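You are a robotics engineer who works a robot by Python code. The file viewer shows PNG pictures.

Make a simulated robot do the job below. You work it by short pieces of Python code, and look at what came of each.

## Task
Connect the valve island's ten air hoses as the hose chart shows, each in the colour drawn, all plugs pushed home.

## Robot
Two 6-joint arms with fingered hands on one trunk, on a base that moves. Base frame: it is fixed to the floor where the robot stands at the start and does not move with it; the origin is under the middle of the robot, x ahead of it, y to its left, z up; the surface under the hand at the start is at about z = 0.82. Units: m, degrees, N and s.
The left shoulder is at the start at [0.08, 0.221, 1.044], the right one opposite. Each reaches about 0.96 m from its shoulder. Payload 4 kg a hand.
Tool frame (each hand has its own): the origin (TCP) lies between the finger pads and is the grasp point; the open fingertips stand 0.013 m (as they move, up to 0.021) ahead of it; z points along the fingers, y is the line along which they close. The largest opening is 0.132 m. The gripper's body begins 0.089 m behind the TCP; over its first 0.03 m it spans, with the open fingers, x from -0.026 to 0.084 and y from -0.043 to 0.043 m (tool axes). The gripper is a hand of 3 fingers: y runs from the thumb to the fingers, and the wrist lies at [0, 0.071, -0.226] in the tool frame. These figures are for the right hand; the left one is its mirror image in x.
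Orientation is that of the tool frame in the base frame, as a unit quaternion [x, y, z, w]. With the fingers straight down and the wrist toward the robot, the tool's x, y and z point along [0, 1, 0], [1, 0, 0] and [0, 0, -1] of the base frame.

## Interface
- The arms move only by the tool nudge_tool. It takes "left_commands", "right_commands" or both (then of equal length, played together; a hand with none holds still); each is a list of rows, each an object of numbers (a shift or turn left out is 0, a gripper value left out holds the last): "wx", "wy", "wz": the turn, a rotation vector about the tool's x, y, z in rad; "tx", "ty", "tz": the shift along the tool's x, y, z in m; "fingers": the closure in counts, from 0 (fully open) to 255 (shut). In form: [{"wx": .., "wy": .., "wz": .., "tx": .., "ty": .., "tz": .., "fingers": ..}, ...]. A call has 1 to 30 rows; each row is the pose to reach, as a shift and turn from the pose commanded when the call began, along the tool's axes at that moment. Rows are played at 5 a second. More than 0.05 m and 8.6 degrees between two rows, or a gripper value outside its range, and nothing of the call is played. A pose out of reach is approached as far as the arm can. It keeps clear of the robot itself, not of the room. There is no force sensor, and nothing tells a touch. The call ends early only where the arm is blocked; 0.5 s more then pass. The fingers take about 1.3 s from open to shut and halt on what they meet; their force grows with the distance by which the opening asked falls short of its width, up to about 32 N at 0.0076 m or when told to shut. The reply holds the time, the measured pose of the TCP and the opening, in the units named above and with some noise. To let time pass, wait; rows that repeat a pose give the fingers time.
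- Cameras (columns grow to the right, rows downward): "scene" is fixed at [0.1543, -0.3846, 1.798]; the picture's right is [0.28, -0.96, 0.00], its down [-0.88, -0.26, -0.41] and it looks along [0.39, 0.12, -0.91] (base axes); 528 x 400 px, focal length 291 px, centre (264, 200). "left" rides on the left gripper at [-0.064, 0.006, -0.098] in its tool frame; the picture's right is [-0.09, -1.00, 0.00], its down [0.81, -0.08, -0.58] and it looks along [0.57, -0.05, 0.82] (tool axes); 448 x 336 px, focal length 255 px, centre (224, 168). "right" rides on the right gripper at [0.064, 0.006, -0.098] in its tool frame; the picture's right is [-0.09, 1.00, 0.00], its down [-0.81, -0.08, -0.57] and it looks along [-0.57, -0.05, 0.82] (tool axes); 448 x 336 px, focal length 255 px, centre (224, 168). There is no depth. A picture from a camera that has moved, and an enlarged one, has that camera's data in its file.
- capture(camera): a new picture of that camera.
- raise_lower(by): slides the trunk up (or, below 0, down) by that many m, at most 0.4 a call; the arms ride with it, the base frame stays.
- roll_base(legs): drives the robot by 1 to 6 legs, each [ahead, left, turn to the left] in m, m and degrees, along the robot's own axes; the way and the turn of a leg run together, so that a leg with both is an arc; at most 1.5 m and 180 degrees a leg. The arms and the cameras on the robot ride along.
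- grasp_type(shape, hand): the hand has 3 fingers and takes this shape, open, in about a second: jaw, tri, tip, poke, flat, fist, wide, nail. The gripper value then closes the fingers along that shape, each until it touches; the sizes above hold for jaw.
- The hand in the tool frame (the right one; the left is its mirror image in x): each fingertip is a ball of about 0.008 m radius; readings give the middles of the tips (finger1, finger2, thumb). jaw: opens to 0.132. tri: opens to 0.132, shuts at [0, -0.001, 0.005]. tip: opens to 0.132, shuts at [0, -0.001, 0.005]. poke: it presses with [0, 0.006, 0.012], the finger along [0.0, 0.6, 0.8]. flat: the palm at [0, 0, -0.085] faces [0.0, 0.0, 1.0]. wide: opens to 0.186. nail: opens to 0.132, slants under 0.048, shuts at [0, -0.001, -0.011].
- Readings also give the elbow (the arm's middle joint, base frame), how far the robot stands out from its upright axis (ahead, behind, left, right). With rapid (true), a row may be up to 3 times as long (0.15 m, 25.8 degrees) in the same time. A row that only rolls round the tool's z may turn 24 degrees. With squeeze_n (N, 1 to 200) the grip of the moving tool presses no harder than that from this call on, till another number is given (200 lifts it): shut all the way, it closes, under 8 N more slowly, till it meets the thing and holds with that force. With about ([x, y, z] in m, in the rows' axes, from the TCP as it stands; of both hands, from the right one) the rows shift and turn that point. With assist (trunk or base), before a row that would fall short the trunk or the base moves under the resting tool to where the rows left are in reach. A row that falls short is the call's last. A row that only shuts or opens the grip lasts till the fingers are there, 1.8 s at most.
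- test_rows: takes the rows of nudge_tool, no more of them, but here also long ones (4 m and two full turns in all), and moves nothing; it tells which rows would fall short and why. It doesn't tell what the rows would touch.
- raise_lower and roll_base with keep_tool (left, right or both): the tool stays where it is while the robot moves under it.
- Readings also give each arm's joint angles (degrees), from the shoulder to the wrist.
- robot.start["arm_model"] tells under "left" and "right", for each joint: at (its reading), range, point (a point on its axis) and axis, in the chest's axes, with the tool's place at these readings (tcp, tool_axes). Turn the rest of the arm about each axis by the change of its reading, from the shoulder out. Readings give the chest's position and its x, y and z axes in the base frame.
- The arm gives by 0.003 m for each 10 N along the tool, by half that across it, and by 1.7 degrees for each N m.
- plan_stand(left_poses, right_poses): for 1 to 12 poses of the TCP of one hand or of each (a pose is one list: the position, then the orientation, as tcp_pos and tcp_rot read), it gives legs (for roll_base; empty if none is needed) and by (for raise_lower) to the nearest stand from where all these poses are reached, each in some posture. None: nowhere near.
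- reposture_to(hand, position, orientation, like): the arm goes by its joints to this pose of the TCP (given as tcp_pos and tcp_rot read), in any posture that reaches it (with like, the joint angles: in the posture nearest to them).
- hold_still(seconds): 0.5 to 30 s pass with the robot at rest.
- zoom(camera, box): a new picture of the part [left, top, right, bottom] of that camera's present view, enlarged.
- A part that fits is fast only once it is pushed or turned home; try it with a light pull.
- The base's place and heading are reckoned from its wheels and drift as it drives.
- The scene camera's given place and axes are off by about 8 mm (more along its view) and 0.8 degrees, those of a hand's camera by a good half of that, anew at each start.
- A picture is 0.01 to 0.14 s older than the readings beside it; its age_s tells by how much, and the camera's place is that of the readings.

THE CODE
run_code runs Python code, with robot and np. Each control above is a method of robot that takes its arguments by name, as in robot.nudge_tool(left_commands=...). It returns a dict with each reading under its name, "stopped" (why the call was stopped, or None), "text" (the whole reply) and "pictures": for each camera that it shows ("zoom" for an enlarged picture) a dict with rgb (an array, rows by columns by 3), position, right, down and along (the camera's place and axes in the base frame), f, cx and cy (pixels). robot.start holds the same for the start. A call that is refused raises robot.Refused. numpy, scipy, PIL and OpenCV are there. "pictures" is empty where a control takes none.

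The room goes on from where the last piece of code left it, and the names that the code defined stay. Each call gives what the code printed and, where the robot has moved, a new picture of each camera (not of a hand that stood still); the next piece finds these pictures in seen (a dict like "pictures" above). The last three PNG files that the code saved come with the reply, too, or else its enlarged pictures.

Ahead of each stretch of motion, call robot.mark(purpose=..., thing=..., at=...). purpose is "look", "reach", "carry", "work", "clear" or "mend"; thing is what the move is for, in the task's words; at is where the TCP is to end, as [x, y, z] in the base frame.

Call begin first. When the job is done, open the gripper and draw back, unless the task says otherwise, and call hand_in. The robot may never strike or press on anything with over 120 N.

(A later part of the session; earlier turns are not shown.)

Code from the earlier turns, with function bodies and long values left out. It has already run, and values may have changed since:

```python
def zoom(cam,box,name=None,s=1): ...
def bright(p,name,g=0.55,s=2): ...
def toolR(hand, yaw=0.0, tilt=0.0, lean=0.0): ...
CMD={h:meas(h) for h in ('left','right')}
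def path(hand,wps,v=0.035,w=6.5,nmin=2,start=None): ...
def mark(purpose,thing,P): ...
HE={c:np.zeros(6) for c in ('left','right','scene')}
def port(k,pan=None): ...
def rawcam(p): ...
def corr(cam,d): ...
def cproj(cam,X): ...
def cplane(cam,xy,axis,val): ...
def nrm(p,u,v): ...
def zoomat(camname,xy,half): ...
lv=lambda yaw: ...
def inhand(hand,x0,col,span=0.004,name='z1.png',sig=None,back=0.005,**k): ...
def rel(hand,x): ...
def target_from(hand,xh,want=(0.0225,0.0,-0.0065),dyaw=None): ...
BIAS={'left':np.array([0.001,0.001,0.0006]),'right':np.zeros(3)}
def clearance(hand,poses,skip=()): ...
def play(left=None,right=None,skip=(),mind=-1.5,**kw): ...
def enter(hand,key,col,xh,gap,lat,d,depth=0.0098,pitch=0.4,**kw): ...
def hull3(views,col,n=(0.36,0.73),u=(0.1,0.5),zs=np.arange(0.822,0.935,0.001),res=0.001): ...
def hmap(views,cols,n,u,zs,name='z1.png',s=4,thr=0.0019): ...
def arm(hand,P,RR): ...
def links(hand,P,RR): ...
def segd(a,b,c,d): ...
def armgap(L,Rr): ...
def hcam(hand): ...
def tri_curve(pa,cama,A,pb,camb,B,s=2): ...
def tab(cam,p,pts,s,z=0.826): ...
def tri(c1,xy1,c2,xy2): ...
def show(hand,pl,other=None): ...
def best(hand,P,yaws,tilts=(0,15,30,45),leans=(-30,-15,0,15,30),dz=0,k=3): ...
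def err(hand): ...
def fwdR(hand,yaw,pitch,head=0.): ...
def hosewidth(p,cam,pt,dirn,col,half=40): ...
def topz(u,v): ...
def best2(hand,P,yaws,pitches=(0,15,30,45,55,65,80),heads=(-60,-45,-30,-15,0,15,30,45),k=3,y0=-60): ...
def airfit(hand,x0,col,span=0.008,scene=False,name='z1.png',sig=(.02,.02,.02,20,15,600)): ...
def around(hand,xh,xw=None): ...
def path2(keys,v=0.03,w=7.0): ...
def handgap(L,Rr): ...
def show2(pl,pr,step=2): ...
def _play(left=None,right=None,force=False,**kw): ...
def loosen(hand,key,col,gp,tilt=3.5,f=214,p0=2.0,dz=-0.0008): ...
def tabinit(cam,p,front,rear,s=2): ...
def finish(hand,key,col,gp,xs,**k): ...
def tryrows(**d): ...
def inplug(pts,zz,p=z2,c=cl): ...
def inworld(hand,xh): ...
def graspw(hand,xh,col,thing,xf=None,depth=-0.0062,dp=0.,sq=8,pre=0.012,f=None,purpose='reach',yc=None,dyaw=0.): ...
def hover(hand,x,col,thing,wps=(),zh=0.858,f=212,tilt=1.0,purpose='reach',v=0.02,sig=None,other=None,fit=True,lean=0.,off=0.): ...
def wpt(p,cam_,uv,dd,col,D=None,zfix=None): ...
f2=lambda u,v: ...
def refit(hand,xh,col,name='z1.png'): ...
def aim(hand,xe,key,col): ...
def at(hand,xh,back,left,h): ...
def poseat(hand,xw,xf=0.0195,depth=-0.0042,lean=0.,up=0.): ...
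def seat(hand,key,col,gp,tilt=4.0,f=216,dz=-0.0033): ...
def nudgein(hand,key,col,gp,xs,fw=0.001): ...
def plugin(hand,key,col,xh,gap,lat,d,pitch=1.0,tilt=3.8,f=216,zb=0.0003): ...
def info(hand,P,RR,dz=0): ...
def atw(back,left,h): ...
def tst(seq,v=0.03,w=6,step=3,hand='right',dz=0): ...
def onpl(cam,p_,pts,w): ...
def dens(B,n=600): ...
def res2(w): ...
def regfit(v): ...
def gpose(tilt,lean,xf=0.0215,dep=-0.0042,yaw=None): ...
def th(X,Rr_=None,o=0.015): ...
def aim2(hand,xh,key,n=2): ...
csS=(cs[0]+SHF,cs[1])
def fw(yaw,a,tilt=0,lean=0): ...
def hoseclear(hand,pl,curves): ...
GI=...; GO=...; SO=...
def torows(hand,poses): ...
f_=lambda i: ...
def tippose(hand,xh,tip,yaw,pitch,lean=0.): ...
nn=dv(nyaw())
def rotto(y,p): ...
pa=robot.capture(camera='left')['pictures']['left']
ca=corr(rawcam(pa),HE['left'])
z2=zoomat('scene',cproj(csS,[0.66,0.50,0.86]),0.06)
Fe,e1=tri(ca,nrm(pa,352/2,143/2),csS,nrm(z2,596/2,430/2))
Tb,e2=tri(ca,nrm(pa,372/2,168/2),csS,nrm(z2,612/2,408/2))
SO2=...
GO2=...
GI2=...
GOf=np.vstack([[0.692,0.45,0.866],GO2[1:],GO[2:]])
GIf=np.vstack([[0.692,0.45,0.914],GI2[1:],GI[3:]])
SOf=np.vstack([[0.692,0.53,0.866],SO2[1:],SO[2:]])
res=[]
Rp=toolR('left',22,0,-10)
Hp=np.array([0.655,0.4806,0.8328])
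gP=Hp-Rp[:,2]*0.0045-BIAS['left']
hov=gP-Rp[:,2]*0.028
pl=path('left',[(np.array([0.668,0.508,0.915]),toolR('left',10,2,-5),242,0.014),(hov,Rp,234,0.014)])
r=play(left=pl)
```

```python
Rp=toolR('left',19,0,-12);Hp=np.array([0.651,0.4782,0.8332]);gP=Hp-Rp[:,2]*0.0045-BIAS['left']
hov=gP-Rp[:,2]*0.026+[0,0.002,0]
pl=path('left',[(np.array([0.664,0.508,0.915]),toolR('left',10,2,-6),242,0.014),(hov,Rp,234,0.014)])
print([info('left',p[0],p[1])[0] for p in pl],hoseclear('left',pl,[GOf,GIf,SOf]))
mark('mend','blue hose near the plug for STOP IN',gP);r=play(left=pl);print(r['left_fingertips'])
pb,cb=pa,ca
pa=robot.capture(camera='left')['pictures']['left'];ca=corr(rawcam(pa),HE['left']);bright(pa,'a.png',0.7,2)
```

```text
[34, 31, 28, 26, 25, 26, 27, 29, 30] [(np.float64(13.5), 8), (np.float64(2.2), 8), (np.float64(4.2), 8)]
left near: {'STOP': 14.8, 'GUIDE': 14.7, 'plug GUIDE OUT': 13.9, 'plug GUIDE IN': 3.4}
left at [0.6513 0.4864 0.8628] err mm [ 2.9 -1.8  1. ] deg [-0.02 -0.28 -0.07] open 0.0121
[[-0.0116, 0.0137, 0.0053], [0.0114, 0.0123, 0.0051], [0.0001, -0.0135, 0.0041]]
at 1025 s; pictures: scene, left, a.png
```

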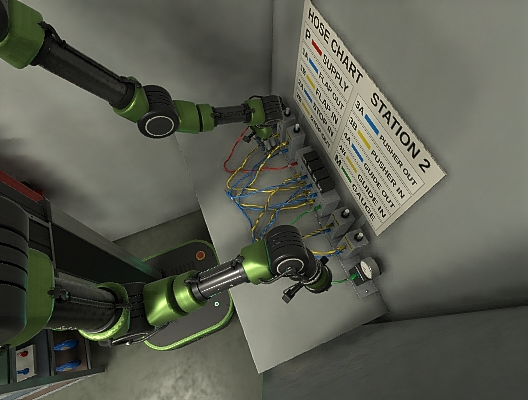

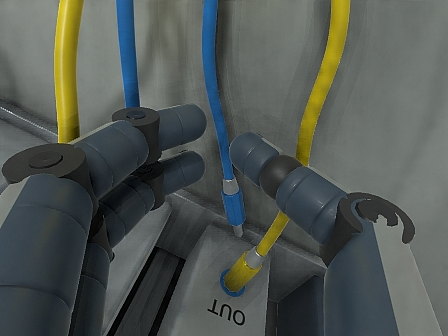

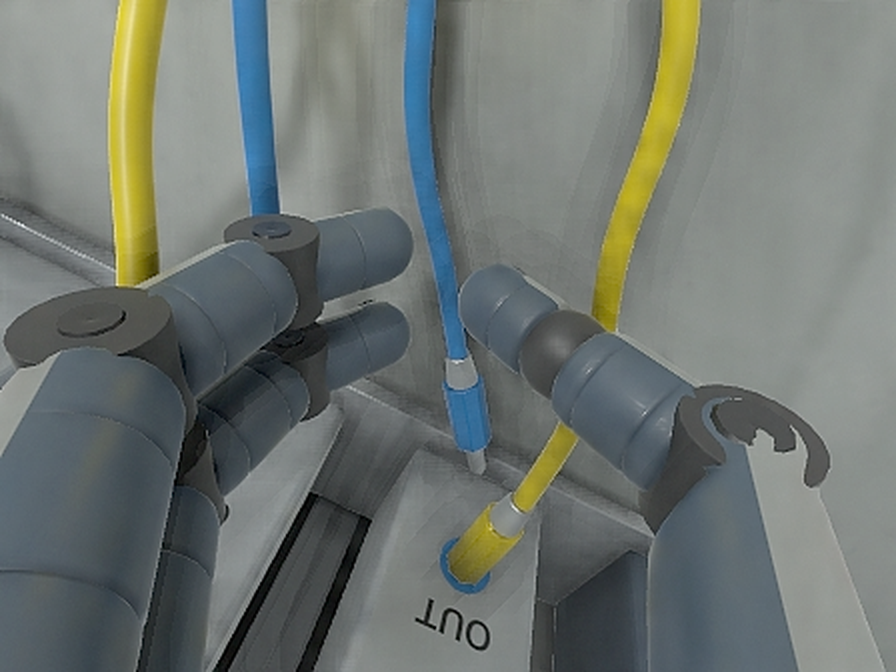

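```python
Q=tri_curve(pa,ca,[(456,345),(447,290),(435,230),(423,170),(418,100),(419,40),(421,5)],z2,csS,[(596,430),(560,478),(525,525),(480,575),(420,615),(380,660),(345,715),(290,752),(220,797)])
xp=airfit('left',rel('left',np.r_[0.712,0.521,0.831,35,0,0]),'blue',span=0.004,sig=(.004,.004,.003,10,4,600));print(inworld('left',xp))
for a,dd in [((440,255),(0.2,1)),((423,165),(0.12,1)),((418,70),(0,1))]:
    print(wpt(pa,ca,np.array(a)/2,np.array(dd)/np.linalg.norm(dd),'blue',D=0.0055),wpt(pa,ca,np.array(a)/2,np.array(dd)/np.linalg.norm(dd),'blue',zfix=0.8315))
```

```text
(456, 345) [0.6809 0.4987 0.8315] 0.1
(447, 290) [0.6654 0.4885 0.8304] 0.0
(435, 230) [0.6502 0.4781 0.8301] 0.1
(423, 170) [0.6363 0.4691 0.8314] 0.2
(418, 100) [0.622  0.4619 0.8315] 0.2
(419, 40) [0.6102 0.4579 0.833 ] 0.1
(421, 5) [0.6042 0.456  0.8336] 0.2
plug [ 0.0692  0.0175 -0.0284] yaw 13.6 pitch 1.4 roll 22 n [122, 39, 28] med res 0.25 score None
[ 0.7133  0.5195  0.8317 32.5443 -1.2566 22.3318]
[0.6554 0.4826 0.8315] 0.005500136810814043
[0.6317 0.4698 0.841 ] 0.005950745029196238
[0.6145 0.4609 0.8389] 0.0058433165161919055
at 1025 s; pictures: z1.png
```

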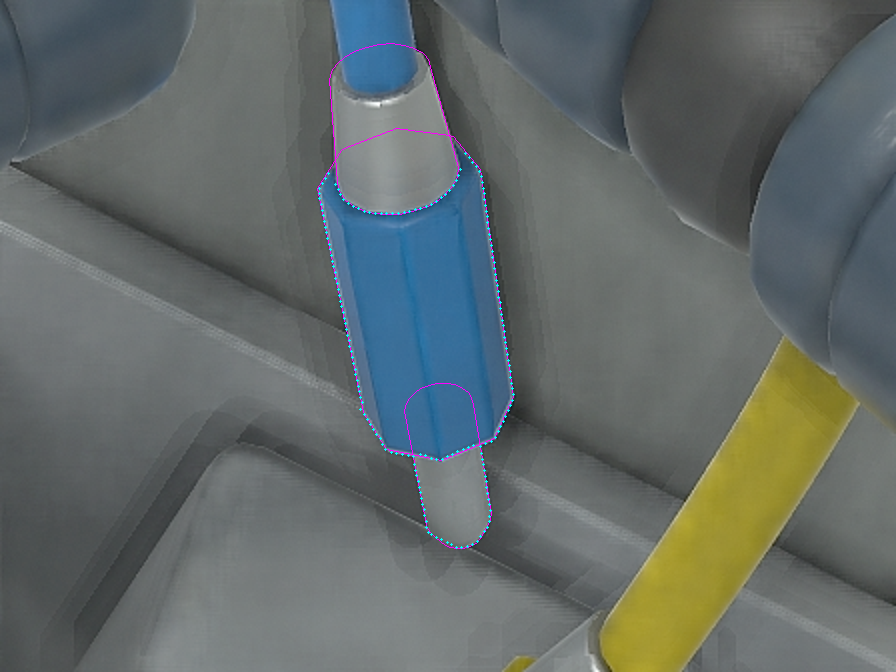

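```python
e=err('left')*[0.6,1,1];Rp=toolR('left',25,0,-10);Hp=np.array([0.650,0.4785,0.8322]);gP=Hp-Rp[:,2]*0.0047-e
pl=path('left',[(gP-Rp[:,2]*0.010,Rp,231,0.008),(gP,Rp,231,0.005)])+[(gP,Rp,244),(gP,Rp,252),(gP,Rp,252)]
print(hoseclear('left',pl,[GOf,GIf,SOf]))
r=play(left=pl,squeeze_n=8,mind=-3);print(r['left_fingertips'])
pa=robot.capture(camera='left')['pictures']['left'];ca=corr(rawcam(pa),HE['left']);bright(pa,'a.png',0.7,2)
```

```text
[(np.float64(-3.8), 5), (np.float64(-9.4), 2), (np.float64(-6.1), 5)]
left near: {'plug GUIDE OUT': 2.1, 'plug GUIDE IN': 1.3}
left at [0.6489 0.4797 0.8368] err mm [ 1.  -1.3  0.9] deg [ 0.19 -0.27 -0.31] open 0.0
[[-0.0124, 0.0049, 0.0066], [0.0122, 0.0042, 0.0059], [0.0006, -0.004, 0.0046]]
at 1028 s; pictures: scene, left, a.png
```

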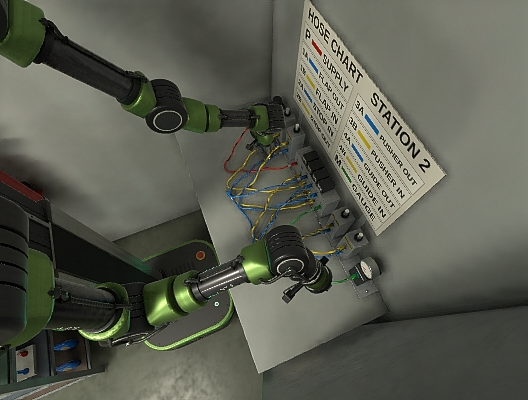

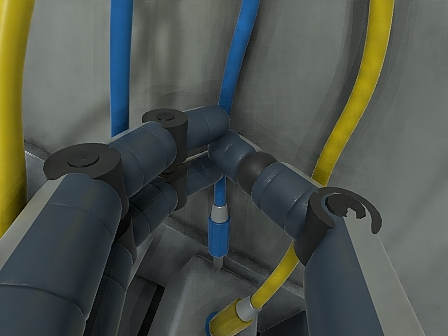

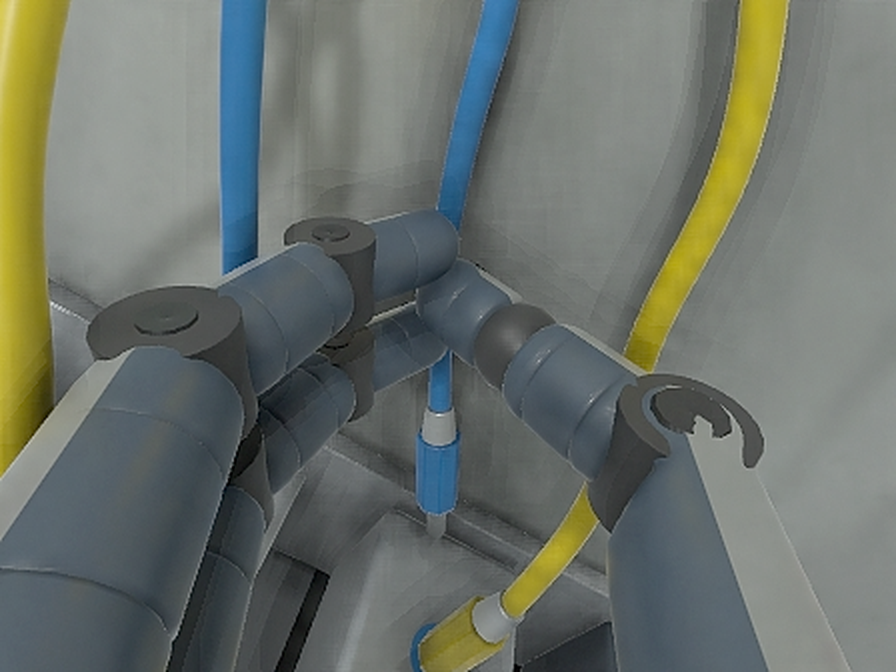

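```python
P0,R0=CMD['left'];z_=P0[2]-0.0014
wps=[(P0+[-0.001,0,-0.0014],R0,255,0.002),(np.array([0.618,0.473,z_]),toolR('left',22,0,-7),255,0.01),(np.array([0.586,0.468,z_]),toolR('left',18,0,-4),255,0.01)]
pl=path('left',wps);print([info('left',p[0],p[1])[0] for p in pl])
mark('mend','blue hose plug for STOP IN: draw it back from the panel',pl[-1][0]);r=play(left=pl,squeeze_n=14,mind=-3);print(r['left_fingertips'])
pa=robot.capture(camera='left')['pictures']['left'];ca=corr(rawcam(pa),HE['left']);bright(pa,'a.png',0.7,2)
zs=zoomat('scene',cproj(csS,[0.55,0.45,0.83]),0.15);bright(zs,'b.png',0.7,2)
```

```text
[33, 33, 32, 30, 29, 28, 27, 26, 26]
left near: {'plug GUIDE OUT': 2.2, 'plug GUIDE IN': 2.9}
left at [0.5886 0.4672 0.8383] err mm [ 2.6 -0.8  3.8] deg [ 0.05 -0.79  0.  ] open 0.0
[[-0.0122, 0.0027, 0.0054], [0.013, 0.0032, 0.0058], [-0.0003, -0.0033, 0.004]]
at 1031 s; pictures: scene, left, a.png, b.png
```

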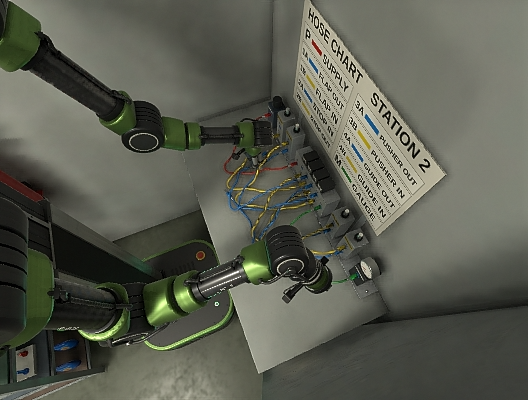

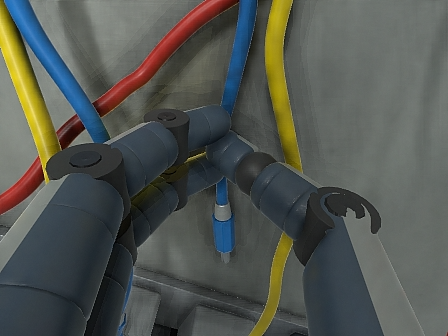

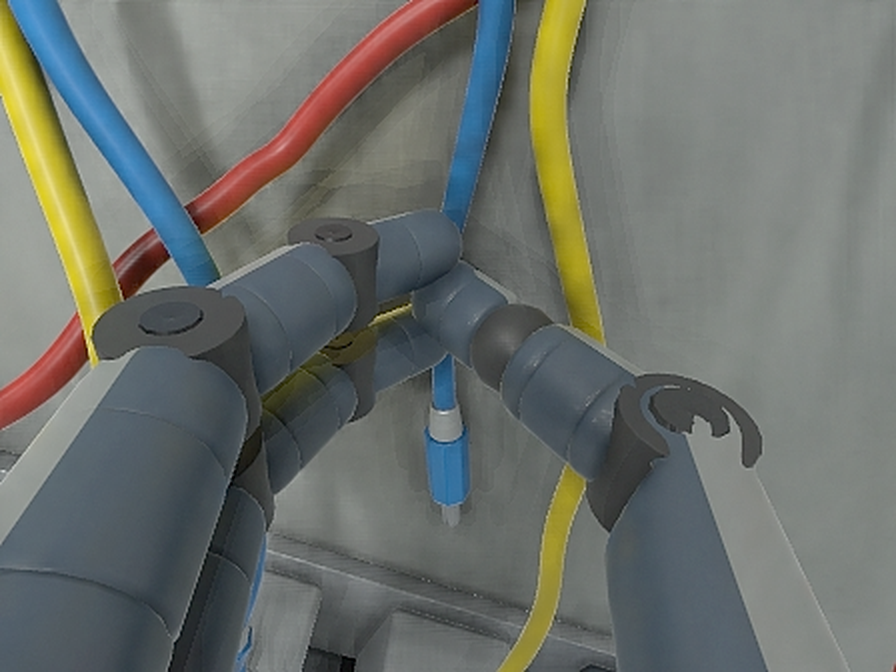

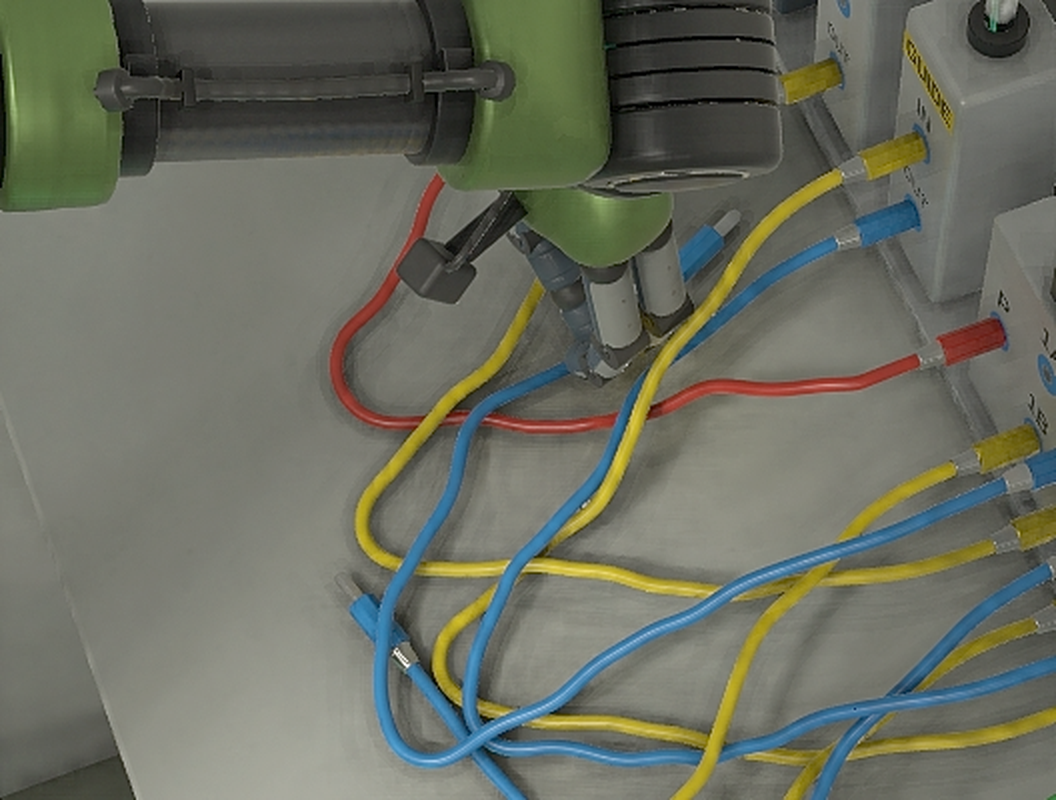

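```python
P0,R0=CMD['left'];g=np.array([0.608,0.474,0.858])
pl=[(P0+[0,0,0.003],R0,255),(P0+[0,0,0.007],R0,250)]+path('left',[(P0+[0.003,0.001,0.017],R0,232,0.008),(g,toolR('left',19,0,-3),214,0.01)],start=(P0+[0,0,0.007],R0))
mark('reach','blue hose plug for STOP IN',[0.637,0.485,0.835]);r=play(left=pl);print(r['left_fingertips'])
pa=robot.capture(camera='left')['pictures']['left'];ca=corr(rawcam(pa),HE['left']);bright(pa,'a.png',0.7,2)
zs=zoomat('scene',cproj(csS,[0.55,0.45,0.83]),0.15);bright(zs,'b.png',0.7,2)
```

```text
left at [0.6085 0.4729 0.8587] err mm [ 0.5 -1.1  0.7] deg [ 0.01 -0.18 -0.52] open 0.0224
[[-0.0128, 0.0188, 0.0044], [0.012, 0.0184, 0.0045], [0.0, -0.0204, 0.0035]]
at 1033 s; pictures: scene, left, a.png, b.png
```

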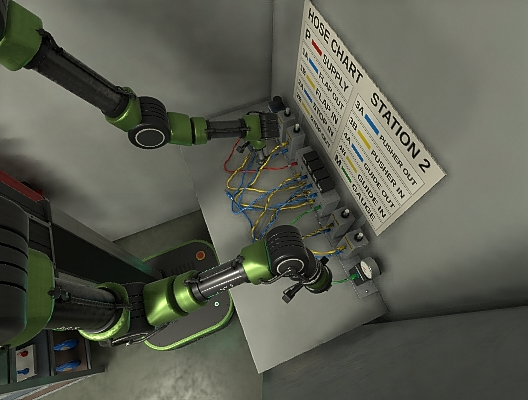

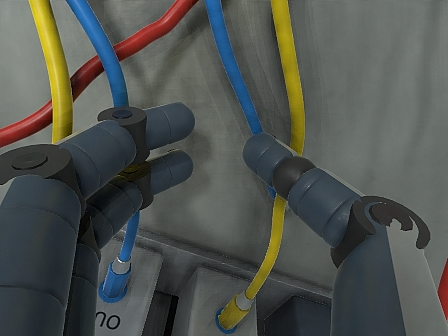

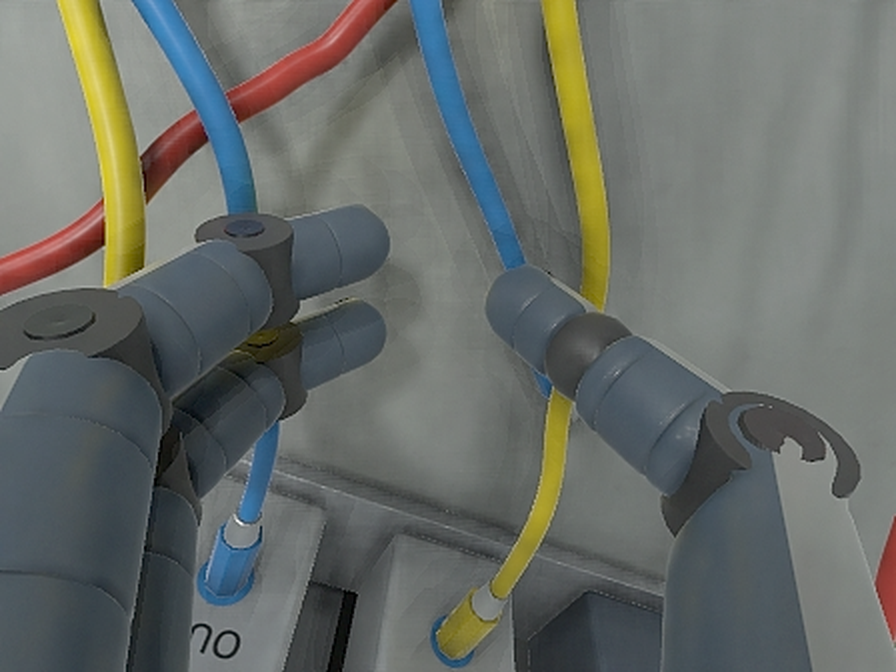

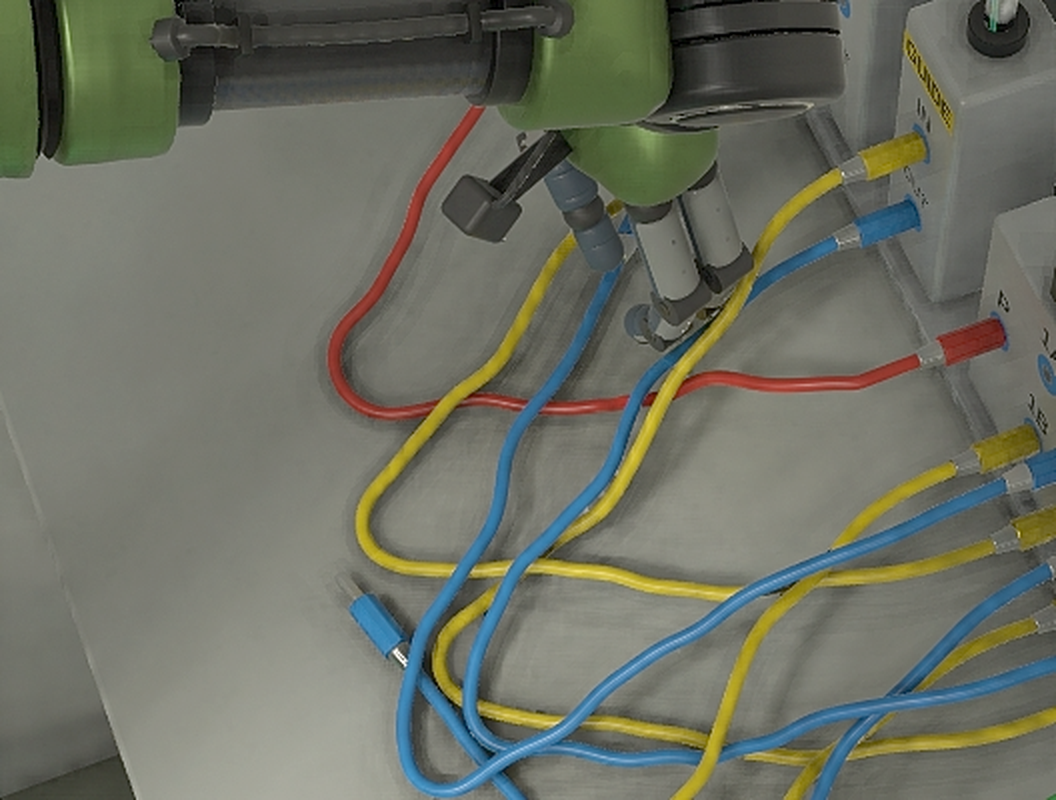

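```python
Q=tri_curve(pa,ca,[(513,255),(495,210),(472,165),(450,115),(433,55),(427,8)],zs,csS,[(618,262),(600,300),(580,345),(555,385),(525,415),(508,450),(500,495)])
print('SO');SO3=tri_curve(pa,ca,[(597,290),(594,220),(580,150),(565,70),(560,10)],zs,csS,[(620,205),(570,243),(540,285),(520,330),(497,365),(460,392),(425,425)])
print('red');RP=tri_curve(pa,ca,[(10,272),(90,228),(170,150),(245,100),(320,55),(380,8)],zs,csS,[(860,381),(790,385),(715,379),(680,388),(620,403),(560,408),(500,402),(465,400)])
print(cplane(ca,nrm(pa,548/2,388/2),2,0.829),cplane(ca,nrm(pa,575/2,415/2),2,0.827),cplane(csS,nrm(zs,625/2,222/2),2,0.83))
zz=zoom('left',(230,130,330,230),'a.png',1)
```

```text
(513, 255) [0.6041 0.4924 0.8265] 0.1
(495, 210) [0.5946 0.4822 0.8269] 0.0
(472, 165) [0.5859 0.4718 0.8296] 0.1
(450, 115) [0.5774 0.4625 0.8319] 0.1
(433, 55) [0.5679 0.4545 0.8319] 0.1
(427, 8) [0.5609 0.4501 0.8305] 0.1
SO
(597, 290) [0.6001 0.5142 0.8357] 0.0
(594, 220) [0.5833 0.5018 0.8391] 0.1
(580, 150) [0.5706 0.4899 0.8415] 0.0
(565, 70) [0.5593 0.4807 0.8341] 0.0
(560, 10) [0.5506 0.4747 0.8319] 0.1
red
(10, 272) [0.6265 0.3975 0.8737] 0.0
(90, 228) [0.6158 0.4073 0.8668] 0.0
(170, 150) [0.5997 0.4153 0.8563] 0.0
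(245, 100) [0.5887 0.4234 0.8449] 0.0
(320, 55) [0.5771 0.4329 0.8339] 0.2
(380, 8) [0.5651 0.4409 0.8272] 0.1
[0.6395 0.5229 0.829 ] [0.6472 0.5378 0.827 ] [0.6224 0.5168 0.83  ]
at 1033 s; pictures: a.png
```

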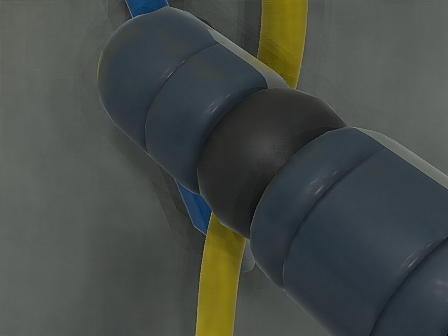

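```python
e=err('left');Rl=toolR('left',36,0,-7)
th=np.array([0.5890,0.4903,0.8312]);ty=np.array([0,-0.0150,0.004])
g1=th-Rl@ty-e
wps=[(g1+[0.002,-0.002,0.014],Rl,230,0.008),(g1,Rl,230,0.005)]
pl=path('left',wps);print(g1,[info('left',p[0],p[1])[0] for p in pl])
mark('reach','blue hose plug for STOP IN',[0.626,0.503,0.835]);r=play(left=pl);print(r['left_fingertips'])
pa=robot.capture(camera='left')['pictures']['left'];ca=corr(rawcam(pa),HE['left']);bright(pa,'a.png',0.7,2)
```

```text
[0.597  0.4798 0.8363] [22, 21, 20, 19, 20, 21, 22, 22]
left at [0.5988 0.4772 0.8369] err mm [ 1.9 -2.6  0.6] deg [ 0.03 -0.29 -0.08] open 0.0122
[[-0.0117, 0.0132, 0.0049], [0.012, 0.0148, 0.0056], [0.0006, -0.015, 0.0031]]
at 1035 s; pictures: scene, left, a.png
```

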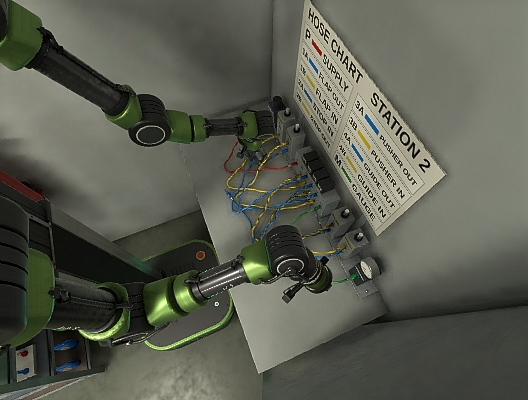

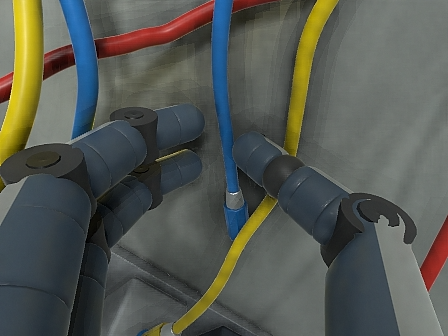

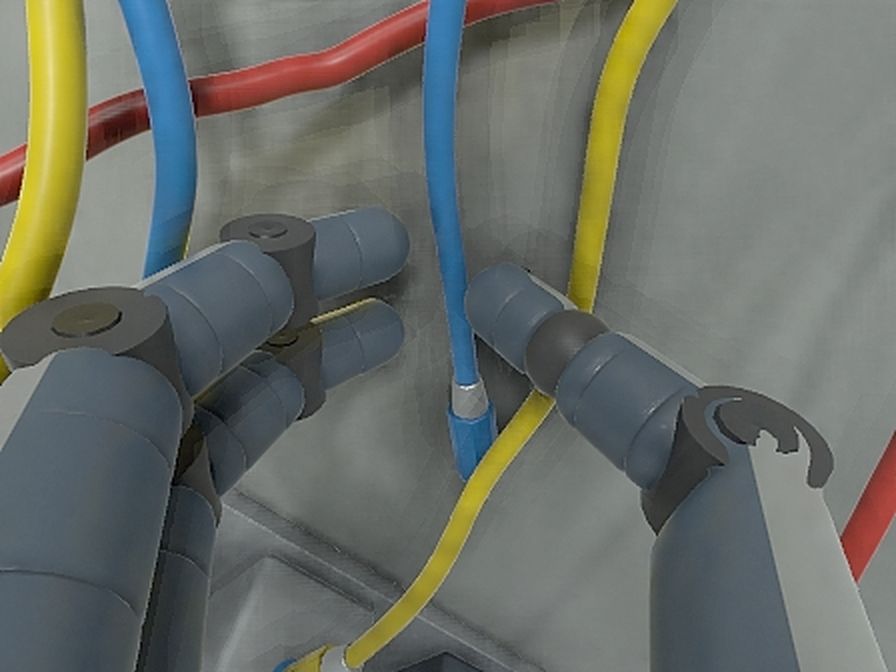

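```python
X0=cplane(ca,nrm(pa,478/2,478/2),2,0.828);print(X0)
xh=inhand('left',rel('left',np.r_[X0,47,0,0]),'blue',span=0.008,sig=[.02,.02,.002,20,2,600],back=0.014);xw=inworld('left',xh);print(xh,xw)
```

```text
[0.6427 0.5302 0.828 ]
plug [ 0.0603  0.0174 -0.0083] yaw 11.6 pitch -1.7 roll 21 n [78, 18, 31] med res 0.26 score 0.59
[ 0.0603  0.0174 -0.0083 11.6257 -1.6844 21.3216] [ 0.6382  0.5257  0.8268 47.255  -2.8613 21.3216]
at 1035 s; pictures: z1.png
```

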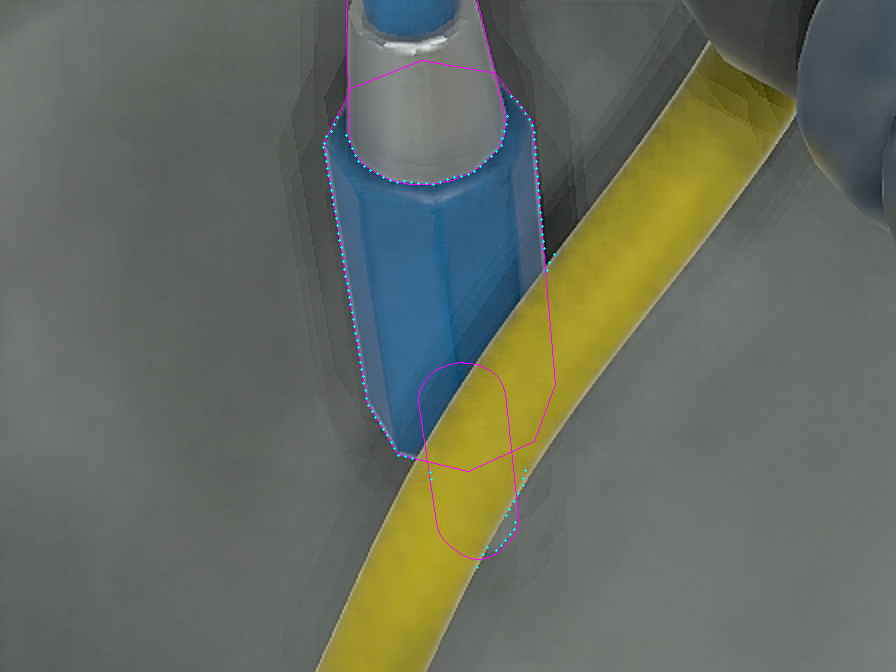

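```python
e=err('left')*[0.7,0.7,1]
wps=[(atw(0.056,0.001,0.0098),toolR('left',40,0,-6),220,0.005),(atw(0.038,0.001,0.0096),toolR('left',44,0,-4),215,0.007),(atw(0.0205,0.000,0.0092),toolR('left',46,0,-2),214,0.006)]
pl=path('left',wps);print([info('left',p[0],p[1])[0] for p in pl],clearance('left',pl))
r=play(left=pl);print(r['left_fingertips'])
xh=inhand('left',rel('left',xw),'blue',span=0.006,sig=[.02,.02,.002,20,2,600]);print(xh)
```

```text
[22, 21, 21, 21, 21, 22, 23, 24, 24] {}
left at [0.6236 0.5116 0.8356] err mm [ 0.7 -0.9  0.2] deg [ 0.21 -0.42 -0.15] open 0.0215
[[-0.0119, 0.0187, 0.0044], [0.0124, 0.0186, 0.0063], [0.0004, -0.0205, 0.0038]]
plug [ 0.0223  0.0018 -0.0089] yaw 1.7 pitch -6.9 roll 11 n [128, 35, 28] med res 0.24 score 0.85
[ 0.0223  0.0018 -0.0089  1.7284 -6.8902 11.0379]
at 1037 s; pictures: scene, left, z1.png
```

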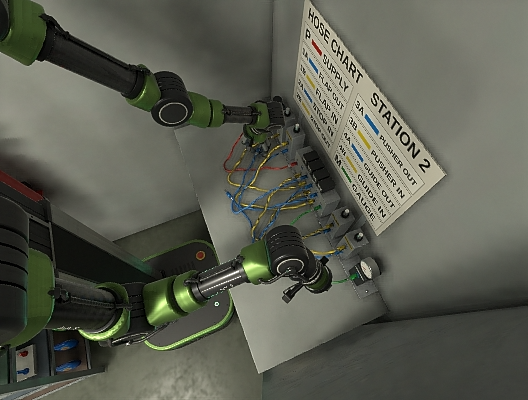

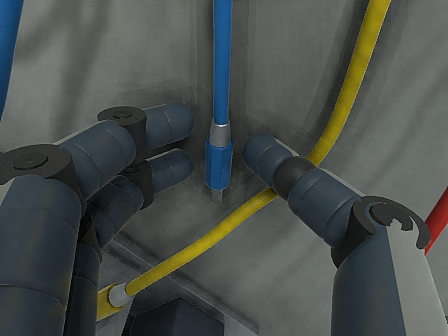

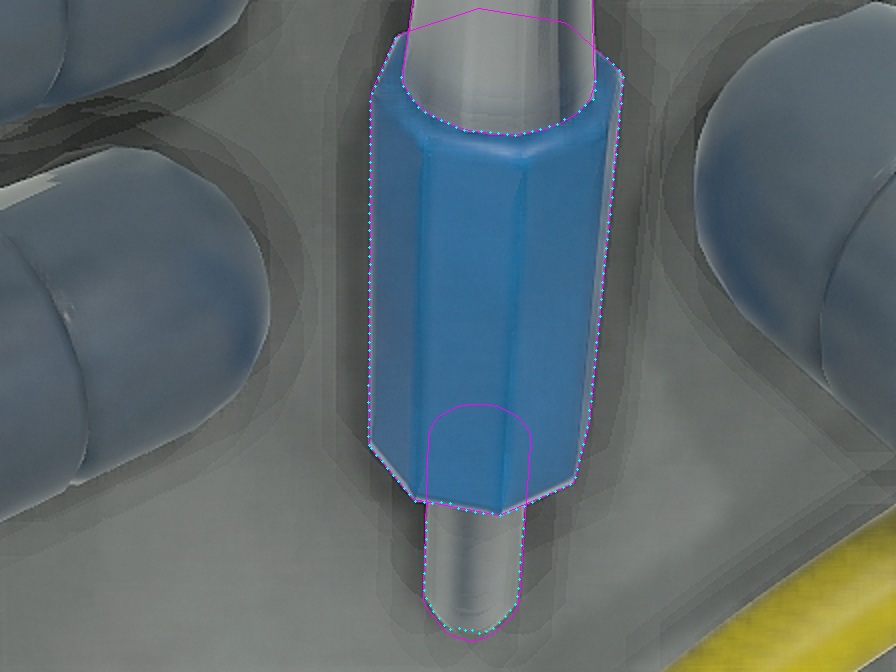

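```python
g,Rg=target_from('left',xh,(0.0208,0.0008,-0.0069),dyaw=0.5);g=g-[0,0,0.0008]
r=play(left=path('left',[(g,Rg,214,0.003)])+[(g,Rg,255)]*2,squeeze_n=10);print(r['left_fingertips'])
xh=inhand('left',[0.0208,0.0015,-0.0069,1.5,-6,11],'blue',span=0.003,dyaw=6,sig=[.01,.01,.002,10,3,600]);print(xh)
```

```text
left at [0.6248 0.5141 0.8362] err mm [1.3 0.  3.6] deg [ 0.35 -0.24 -0.08] open 0.0064
[[-0.0128, 0.0105, 0.0046], [0.0121, 0.0104, 0.0058], [0.0001, -0.0145, 0.0039]]
plug [ 0.0197  0.003  -0.007 ] yaw 4.5 pitch -7.1 roll 8 n [101, 35, 22] med res 0.50 score 0.82
[ 0.0197  0.003  -0.007   4.4847 -7.0566  7.5775]
at 1040 s; pictures: scene, left, z1.png
```

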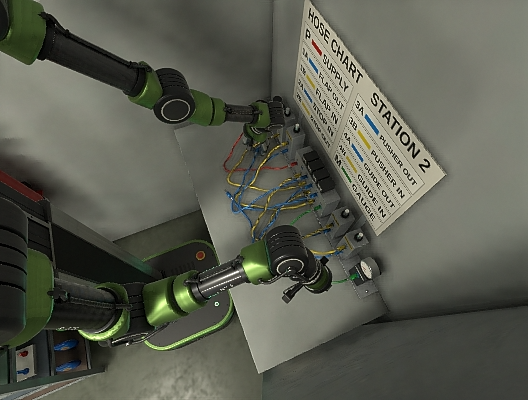

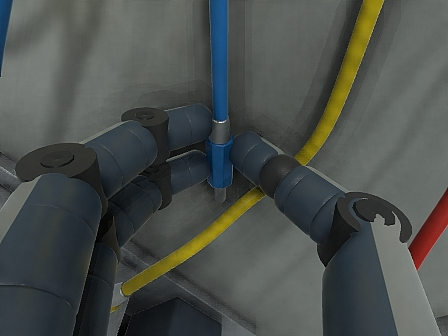

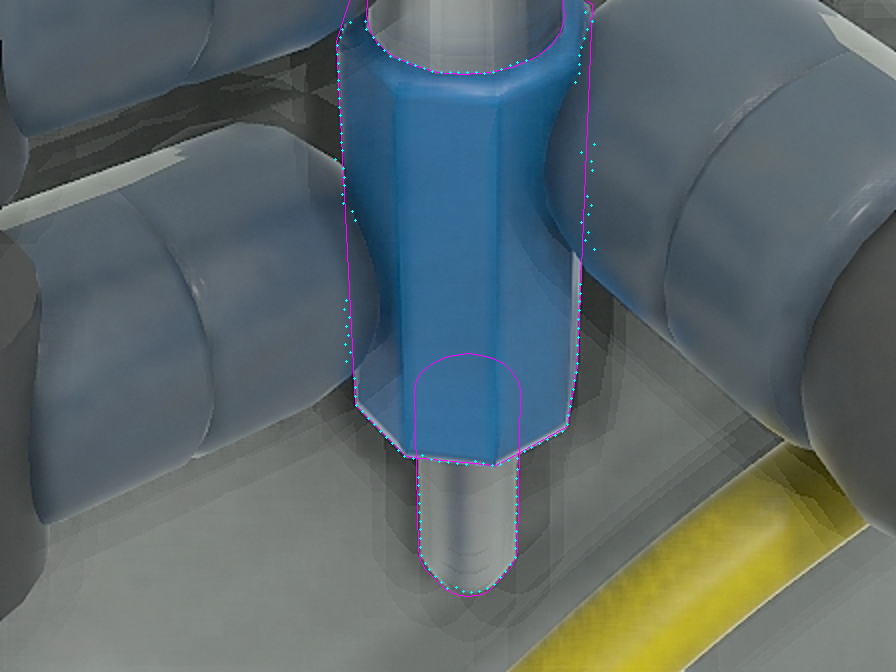

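```python
P0,R0=CMD['left'];BIAS['left']=np.array([0.0007,-0.002,0.0012])
wps=[(P0+[-0.001,-0.006,0.009],toolR('left',43,3,-2),255,0.006),(np.array([0.621,0.496,0.858]),toolR('left',32,12,-3),255,0.009),(np.array([0.632,0.503,0.888]),toolR('left',24,20,-2),255,0.012)]
pl=path('left',wps,w=5);print([info('left',p[0],p[1])[0] for p in pl],clearance('left',pl))
mark('carry','blue hose plug to STOP IN',port('STOP IN')+[-0.045,0,0.005]);r=play(left=pl);print(r['left_fingertips'])
xh=refit('left',xh,'blue');print(xh)
zs=zoomat('scene',cproj(csS,[0.55,0.45,0.83]),0.15);bright(zs,'b.png',0.7,2)
```

```text
[25, 23, 22, 22, 23, 24, 25, 26, 26] {}
left at [0.6352 0.5008 0.8882] err mm [ 3.2 -2.2  0.2] deg [ 0.14  0.08 -0.1 ] open 0.0062
[[-0.0114, 0.0108, 0.0047], [0.0121, 0.0104, 0.0058], [0.0001, -0.012, 0.004]]
plug [ 0.0203  0.0029 -0.0082] yaw 5.2 pitch -6.9 roll 7 n [100, 36, 24] med res 0.48 score None
[ 0.0203  0.0029 -0.0082  5.1935 -6.9235  6.9358]
at 1043 s; pictures: scene, left, z1.png, b.png
```

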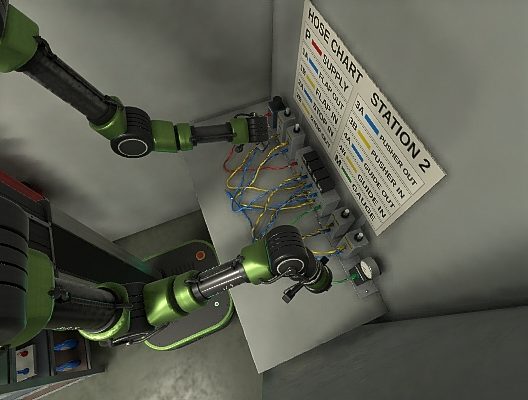

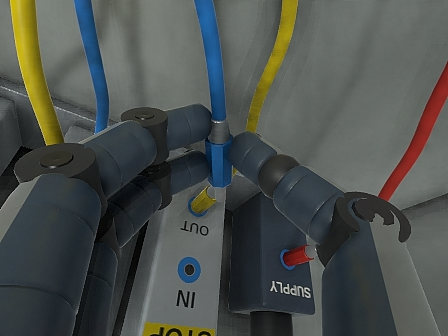

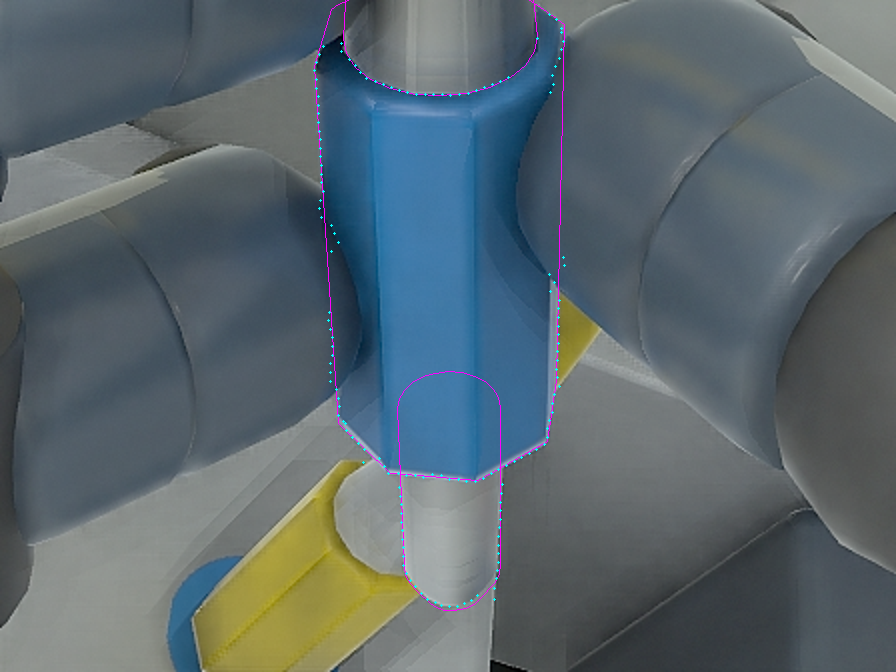

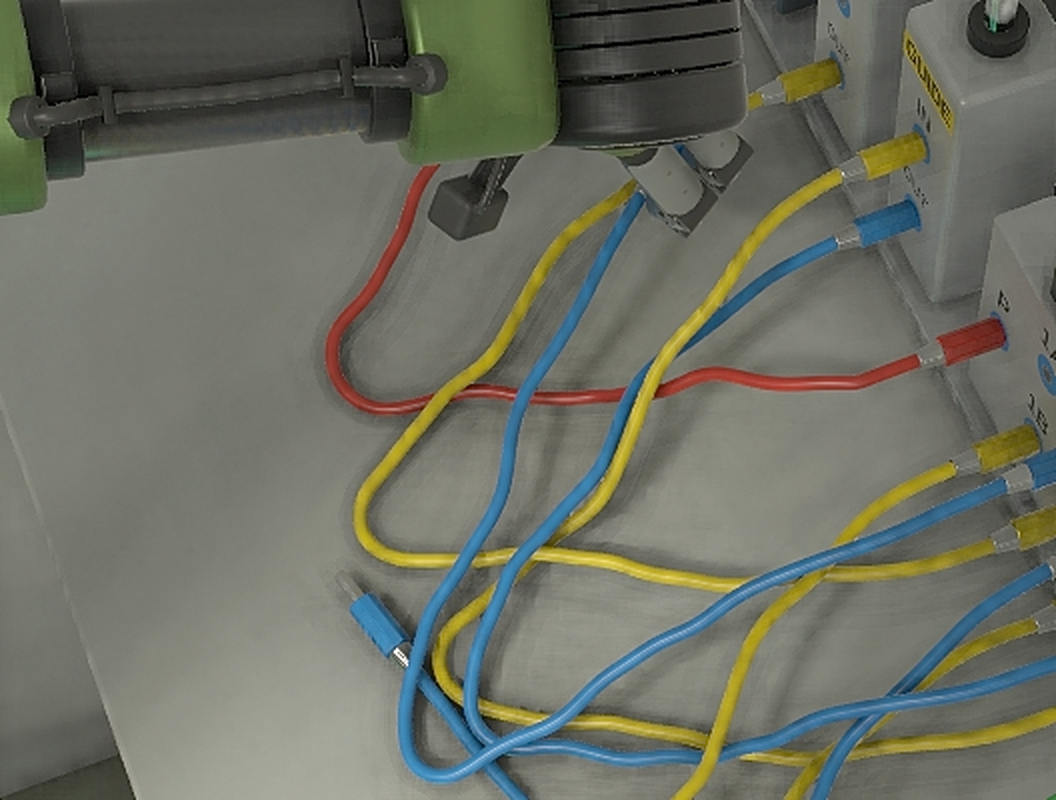

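```python
P1,R1=tippose('left',xh,port('STOP IN')-nn*0.008,1.5,2.5);P1=P1-BIAS['left']
pl=path('left',[(np.array([0.662,0.524,0.915]),toolR('left',6,14,0),255,0.012),(P1,R1,255,0.008)],w=5);print(P1,clearance('left',pl))
r=play(left=pl);print(r['left_fingertips'])
xh,gap,lat,d=aim('left',xh,'STOP IN','blue');print(xh)
```

```text
[0.6825 0.5306 0.9171] {}
left at [0.6836 0.529  0.9185] err mm [ 1.2 -1.6  1.4] deg [ 0.15 -0.19 -0.08] open 0.0061
[[-0.0114, 0.0108, 0.0047], [0.0121, 0.0104, 0.0058], [0.0001, -0.012, 0.004]]
plug [ 0.0206  0.003  -0.0086] yaw 5.4 pitch -6.6 roll 9 n [98, 36, 21] med res 0.40 score None
left {'STOP IN': [2.11, 1.81, 8.554, 105]}
STOP IN tip gap 6.8 mm, off u -0.00 z -0.95, yaw 1.6 pitch 3.0; body gap 22.5 | hand-cmd [ 1.5 -2.   0.4]
[ 0.0206  0.003  -0.0086  5.4421 -6.5935  8.8205]
at 1045 s; pictures: scene, left, z1.png
```

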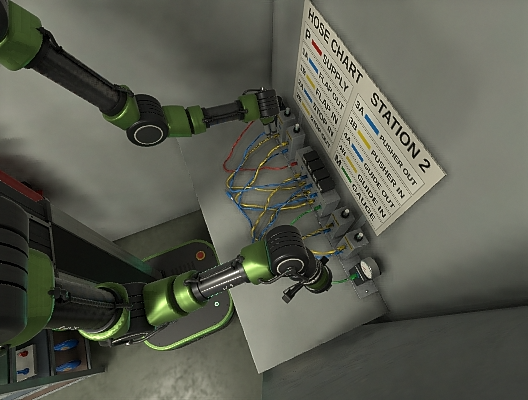

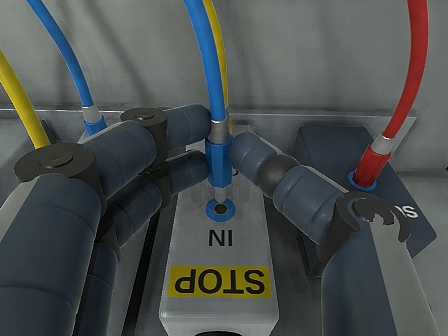

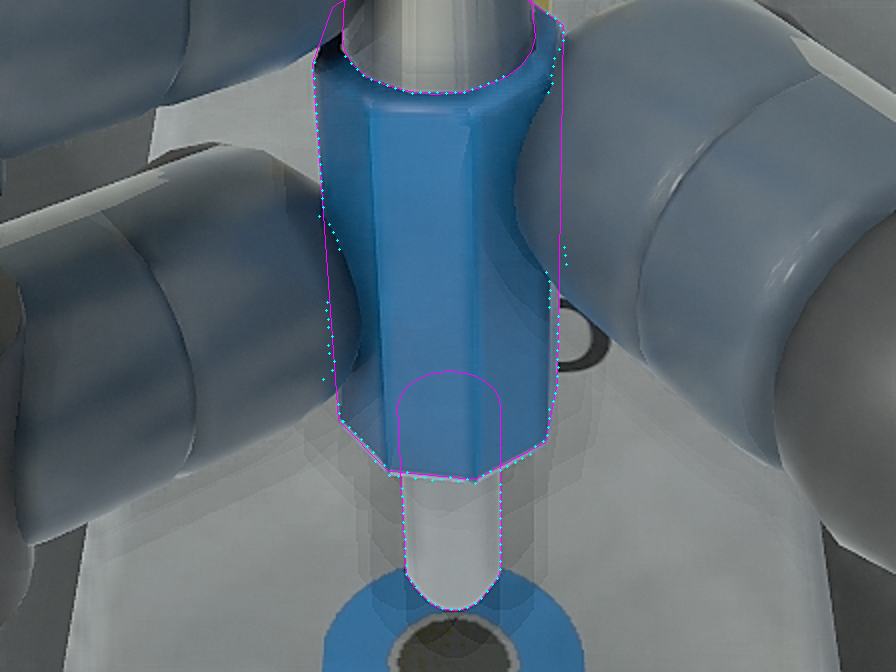

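```python
gap2,lat2,d2=aim2('left',xh,'STOP IN')
gp,xs,Pw=enter('left','STOP IN','blue',xh,(gap+gap2)/2,(lat+lat2)/2-[0,0,0.0003],d,pitch=1.5,depth=0.0102)
print(gp,xs)
```

```text
[-0.25  0.    0.18] [ 6.61 -0.   -0.01 -1.09]
[-0.24  0.    0.18] [ 6.66 -0.   -0.01 -1.06]
left near: {'STOP': 9.7}
left at [0.6978 0.5305 0.9206] err mm [-1.7 -0.9  1.2] deg [ 0.22  0.04 -0.05] open 0.0061
[[-0.0114, 0.0108, 0.0047], [0.0121, 0.0104, 0.0058], [0.0001, -0.012, 0.004]]
STOP IN body gap 9.6 mm off [ 0.2 -0.3] yaw 0.2 pitch 1.9 nfer 20 ring (8.453, 68) | in hand [20.3  2.9 -8.4] [ 5.6 -5.9] hand-socket [-31.1  -0.5   5.3] hand-cmd [-2.2 -2.   0.2]
0.009607933205784383 [ 0.0203  0.0029 -0.0084  5.576  -5.8905  8.7807]
at 1047 s; pictures: scene, left, z1.png
```

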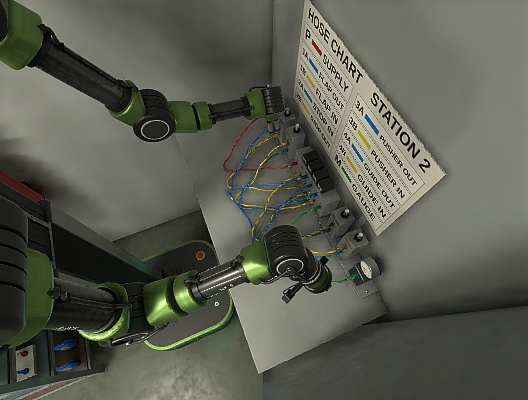

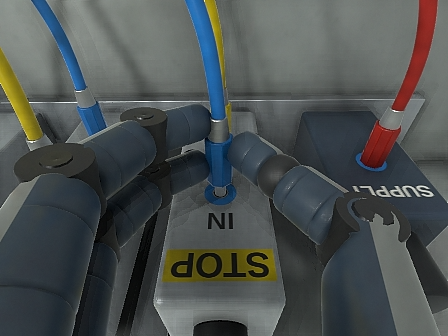

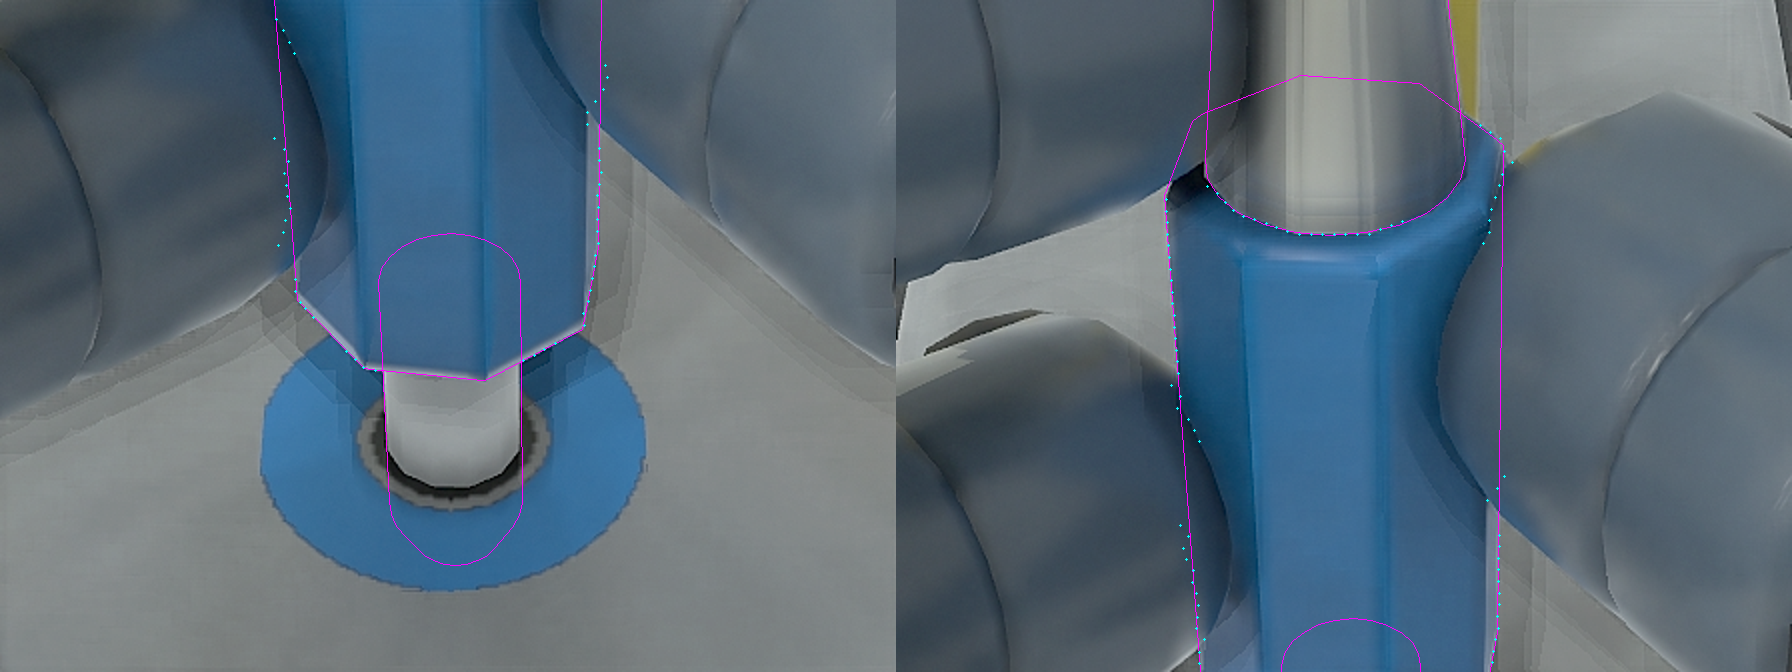

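```python
gp,xs,Pw=nudgein('left','STOP IN','blue',gp,xs,0.0022);print(gp,xs)
```

```text
left near: {'STOP': 7.5}
left at [0.7011 0.5296 0.9212] err mm [-0.5 -1.9  1.2] deg [ 0.22  0.04 -0.05] open 0.0061
STOP IN body gap 6.1 mm off [ 0.1 -0.1] yaw 0.4 pitch 1.3 nfer 20 ring (8.48, 68) | in hand [20.6  3.  -9.1] [ 5.8 -6.5] hand-socket [-28.   -0.6   6.1] hand-cmd [-1.3 -2.1  0.4]
0.006098713345917196 [ 0.0206  0.003  -0.0091  5.7926 -6.4759  8.049 ]
at 1048 s; pictures: scene, z1.png
```

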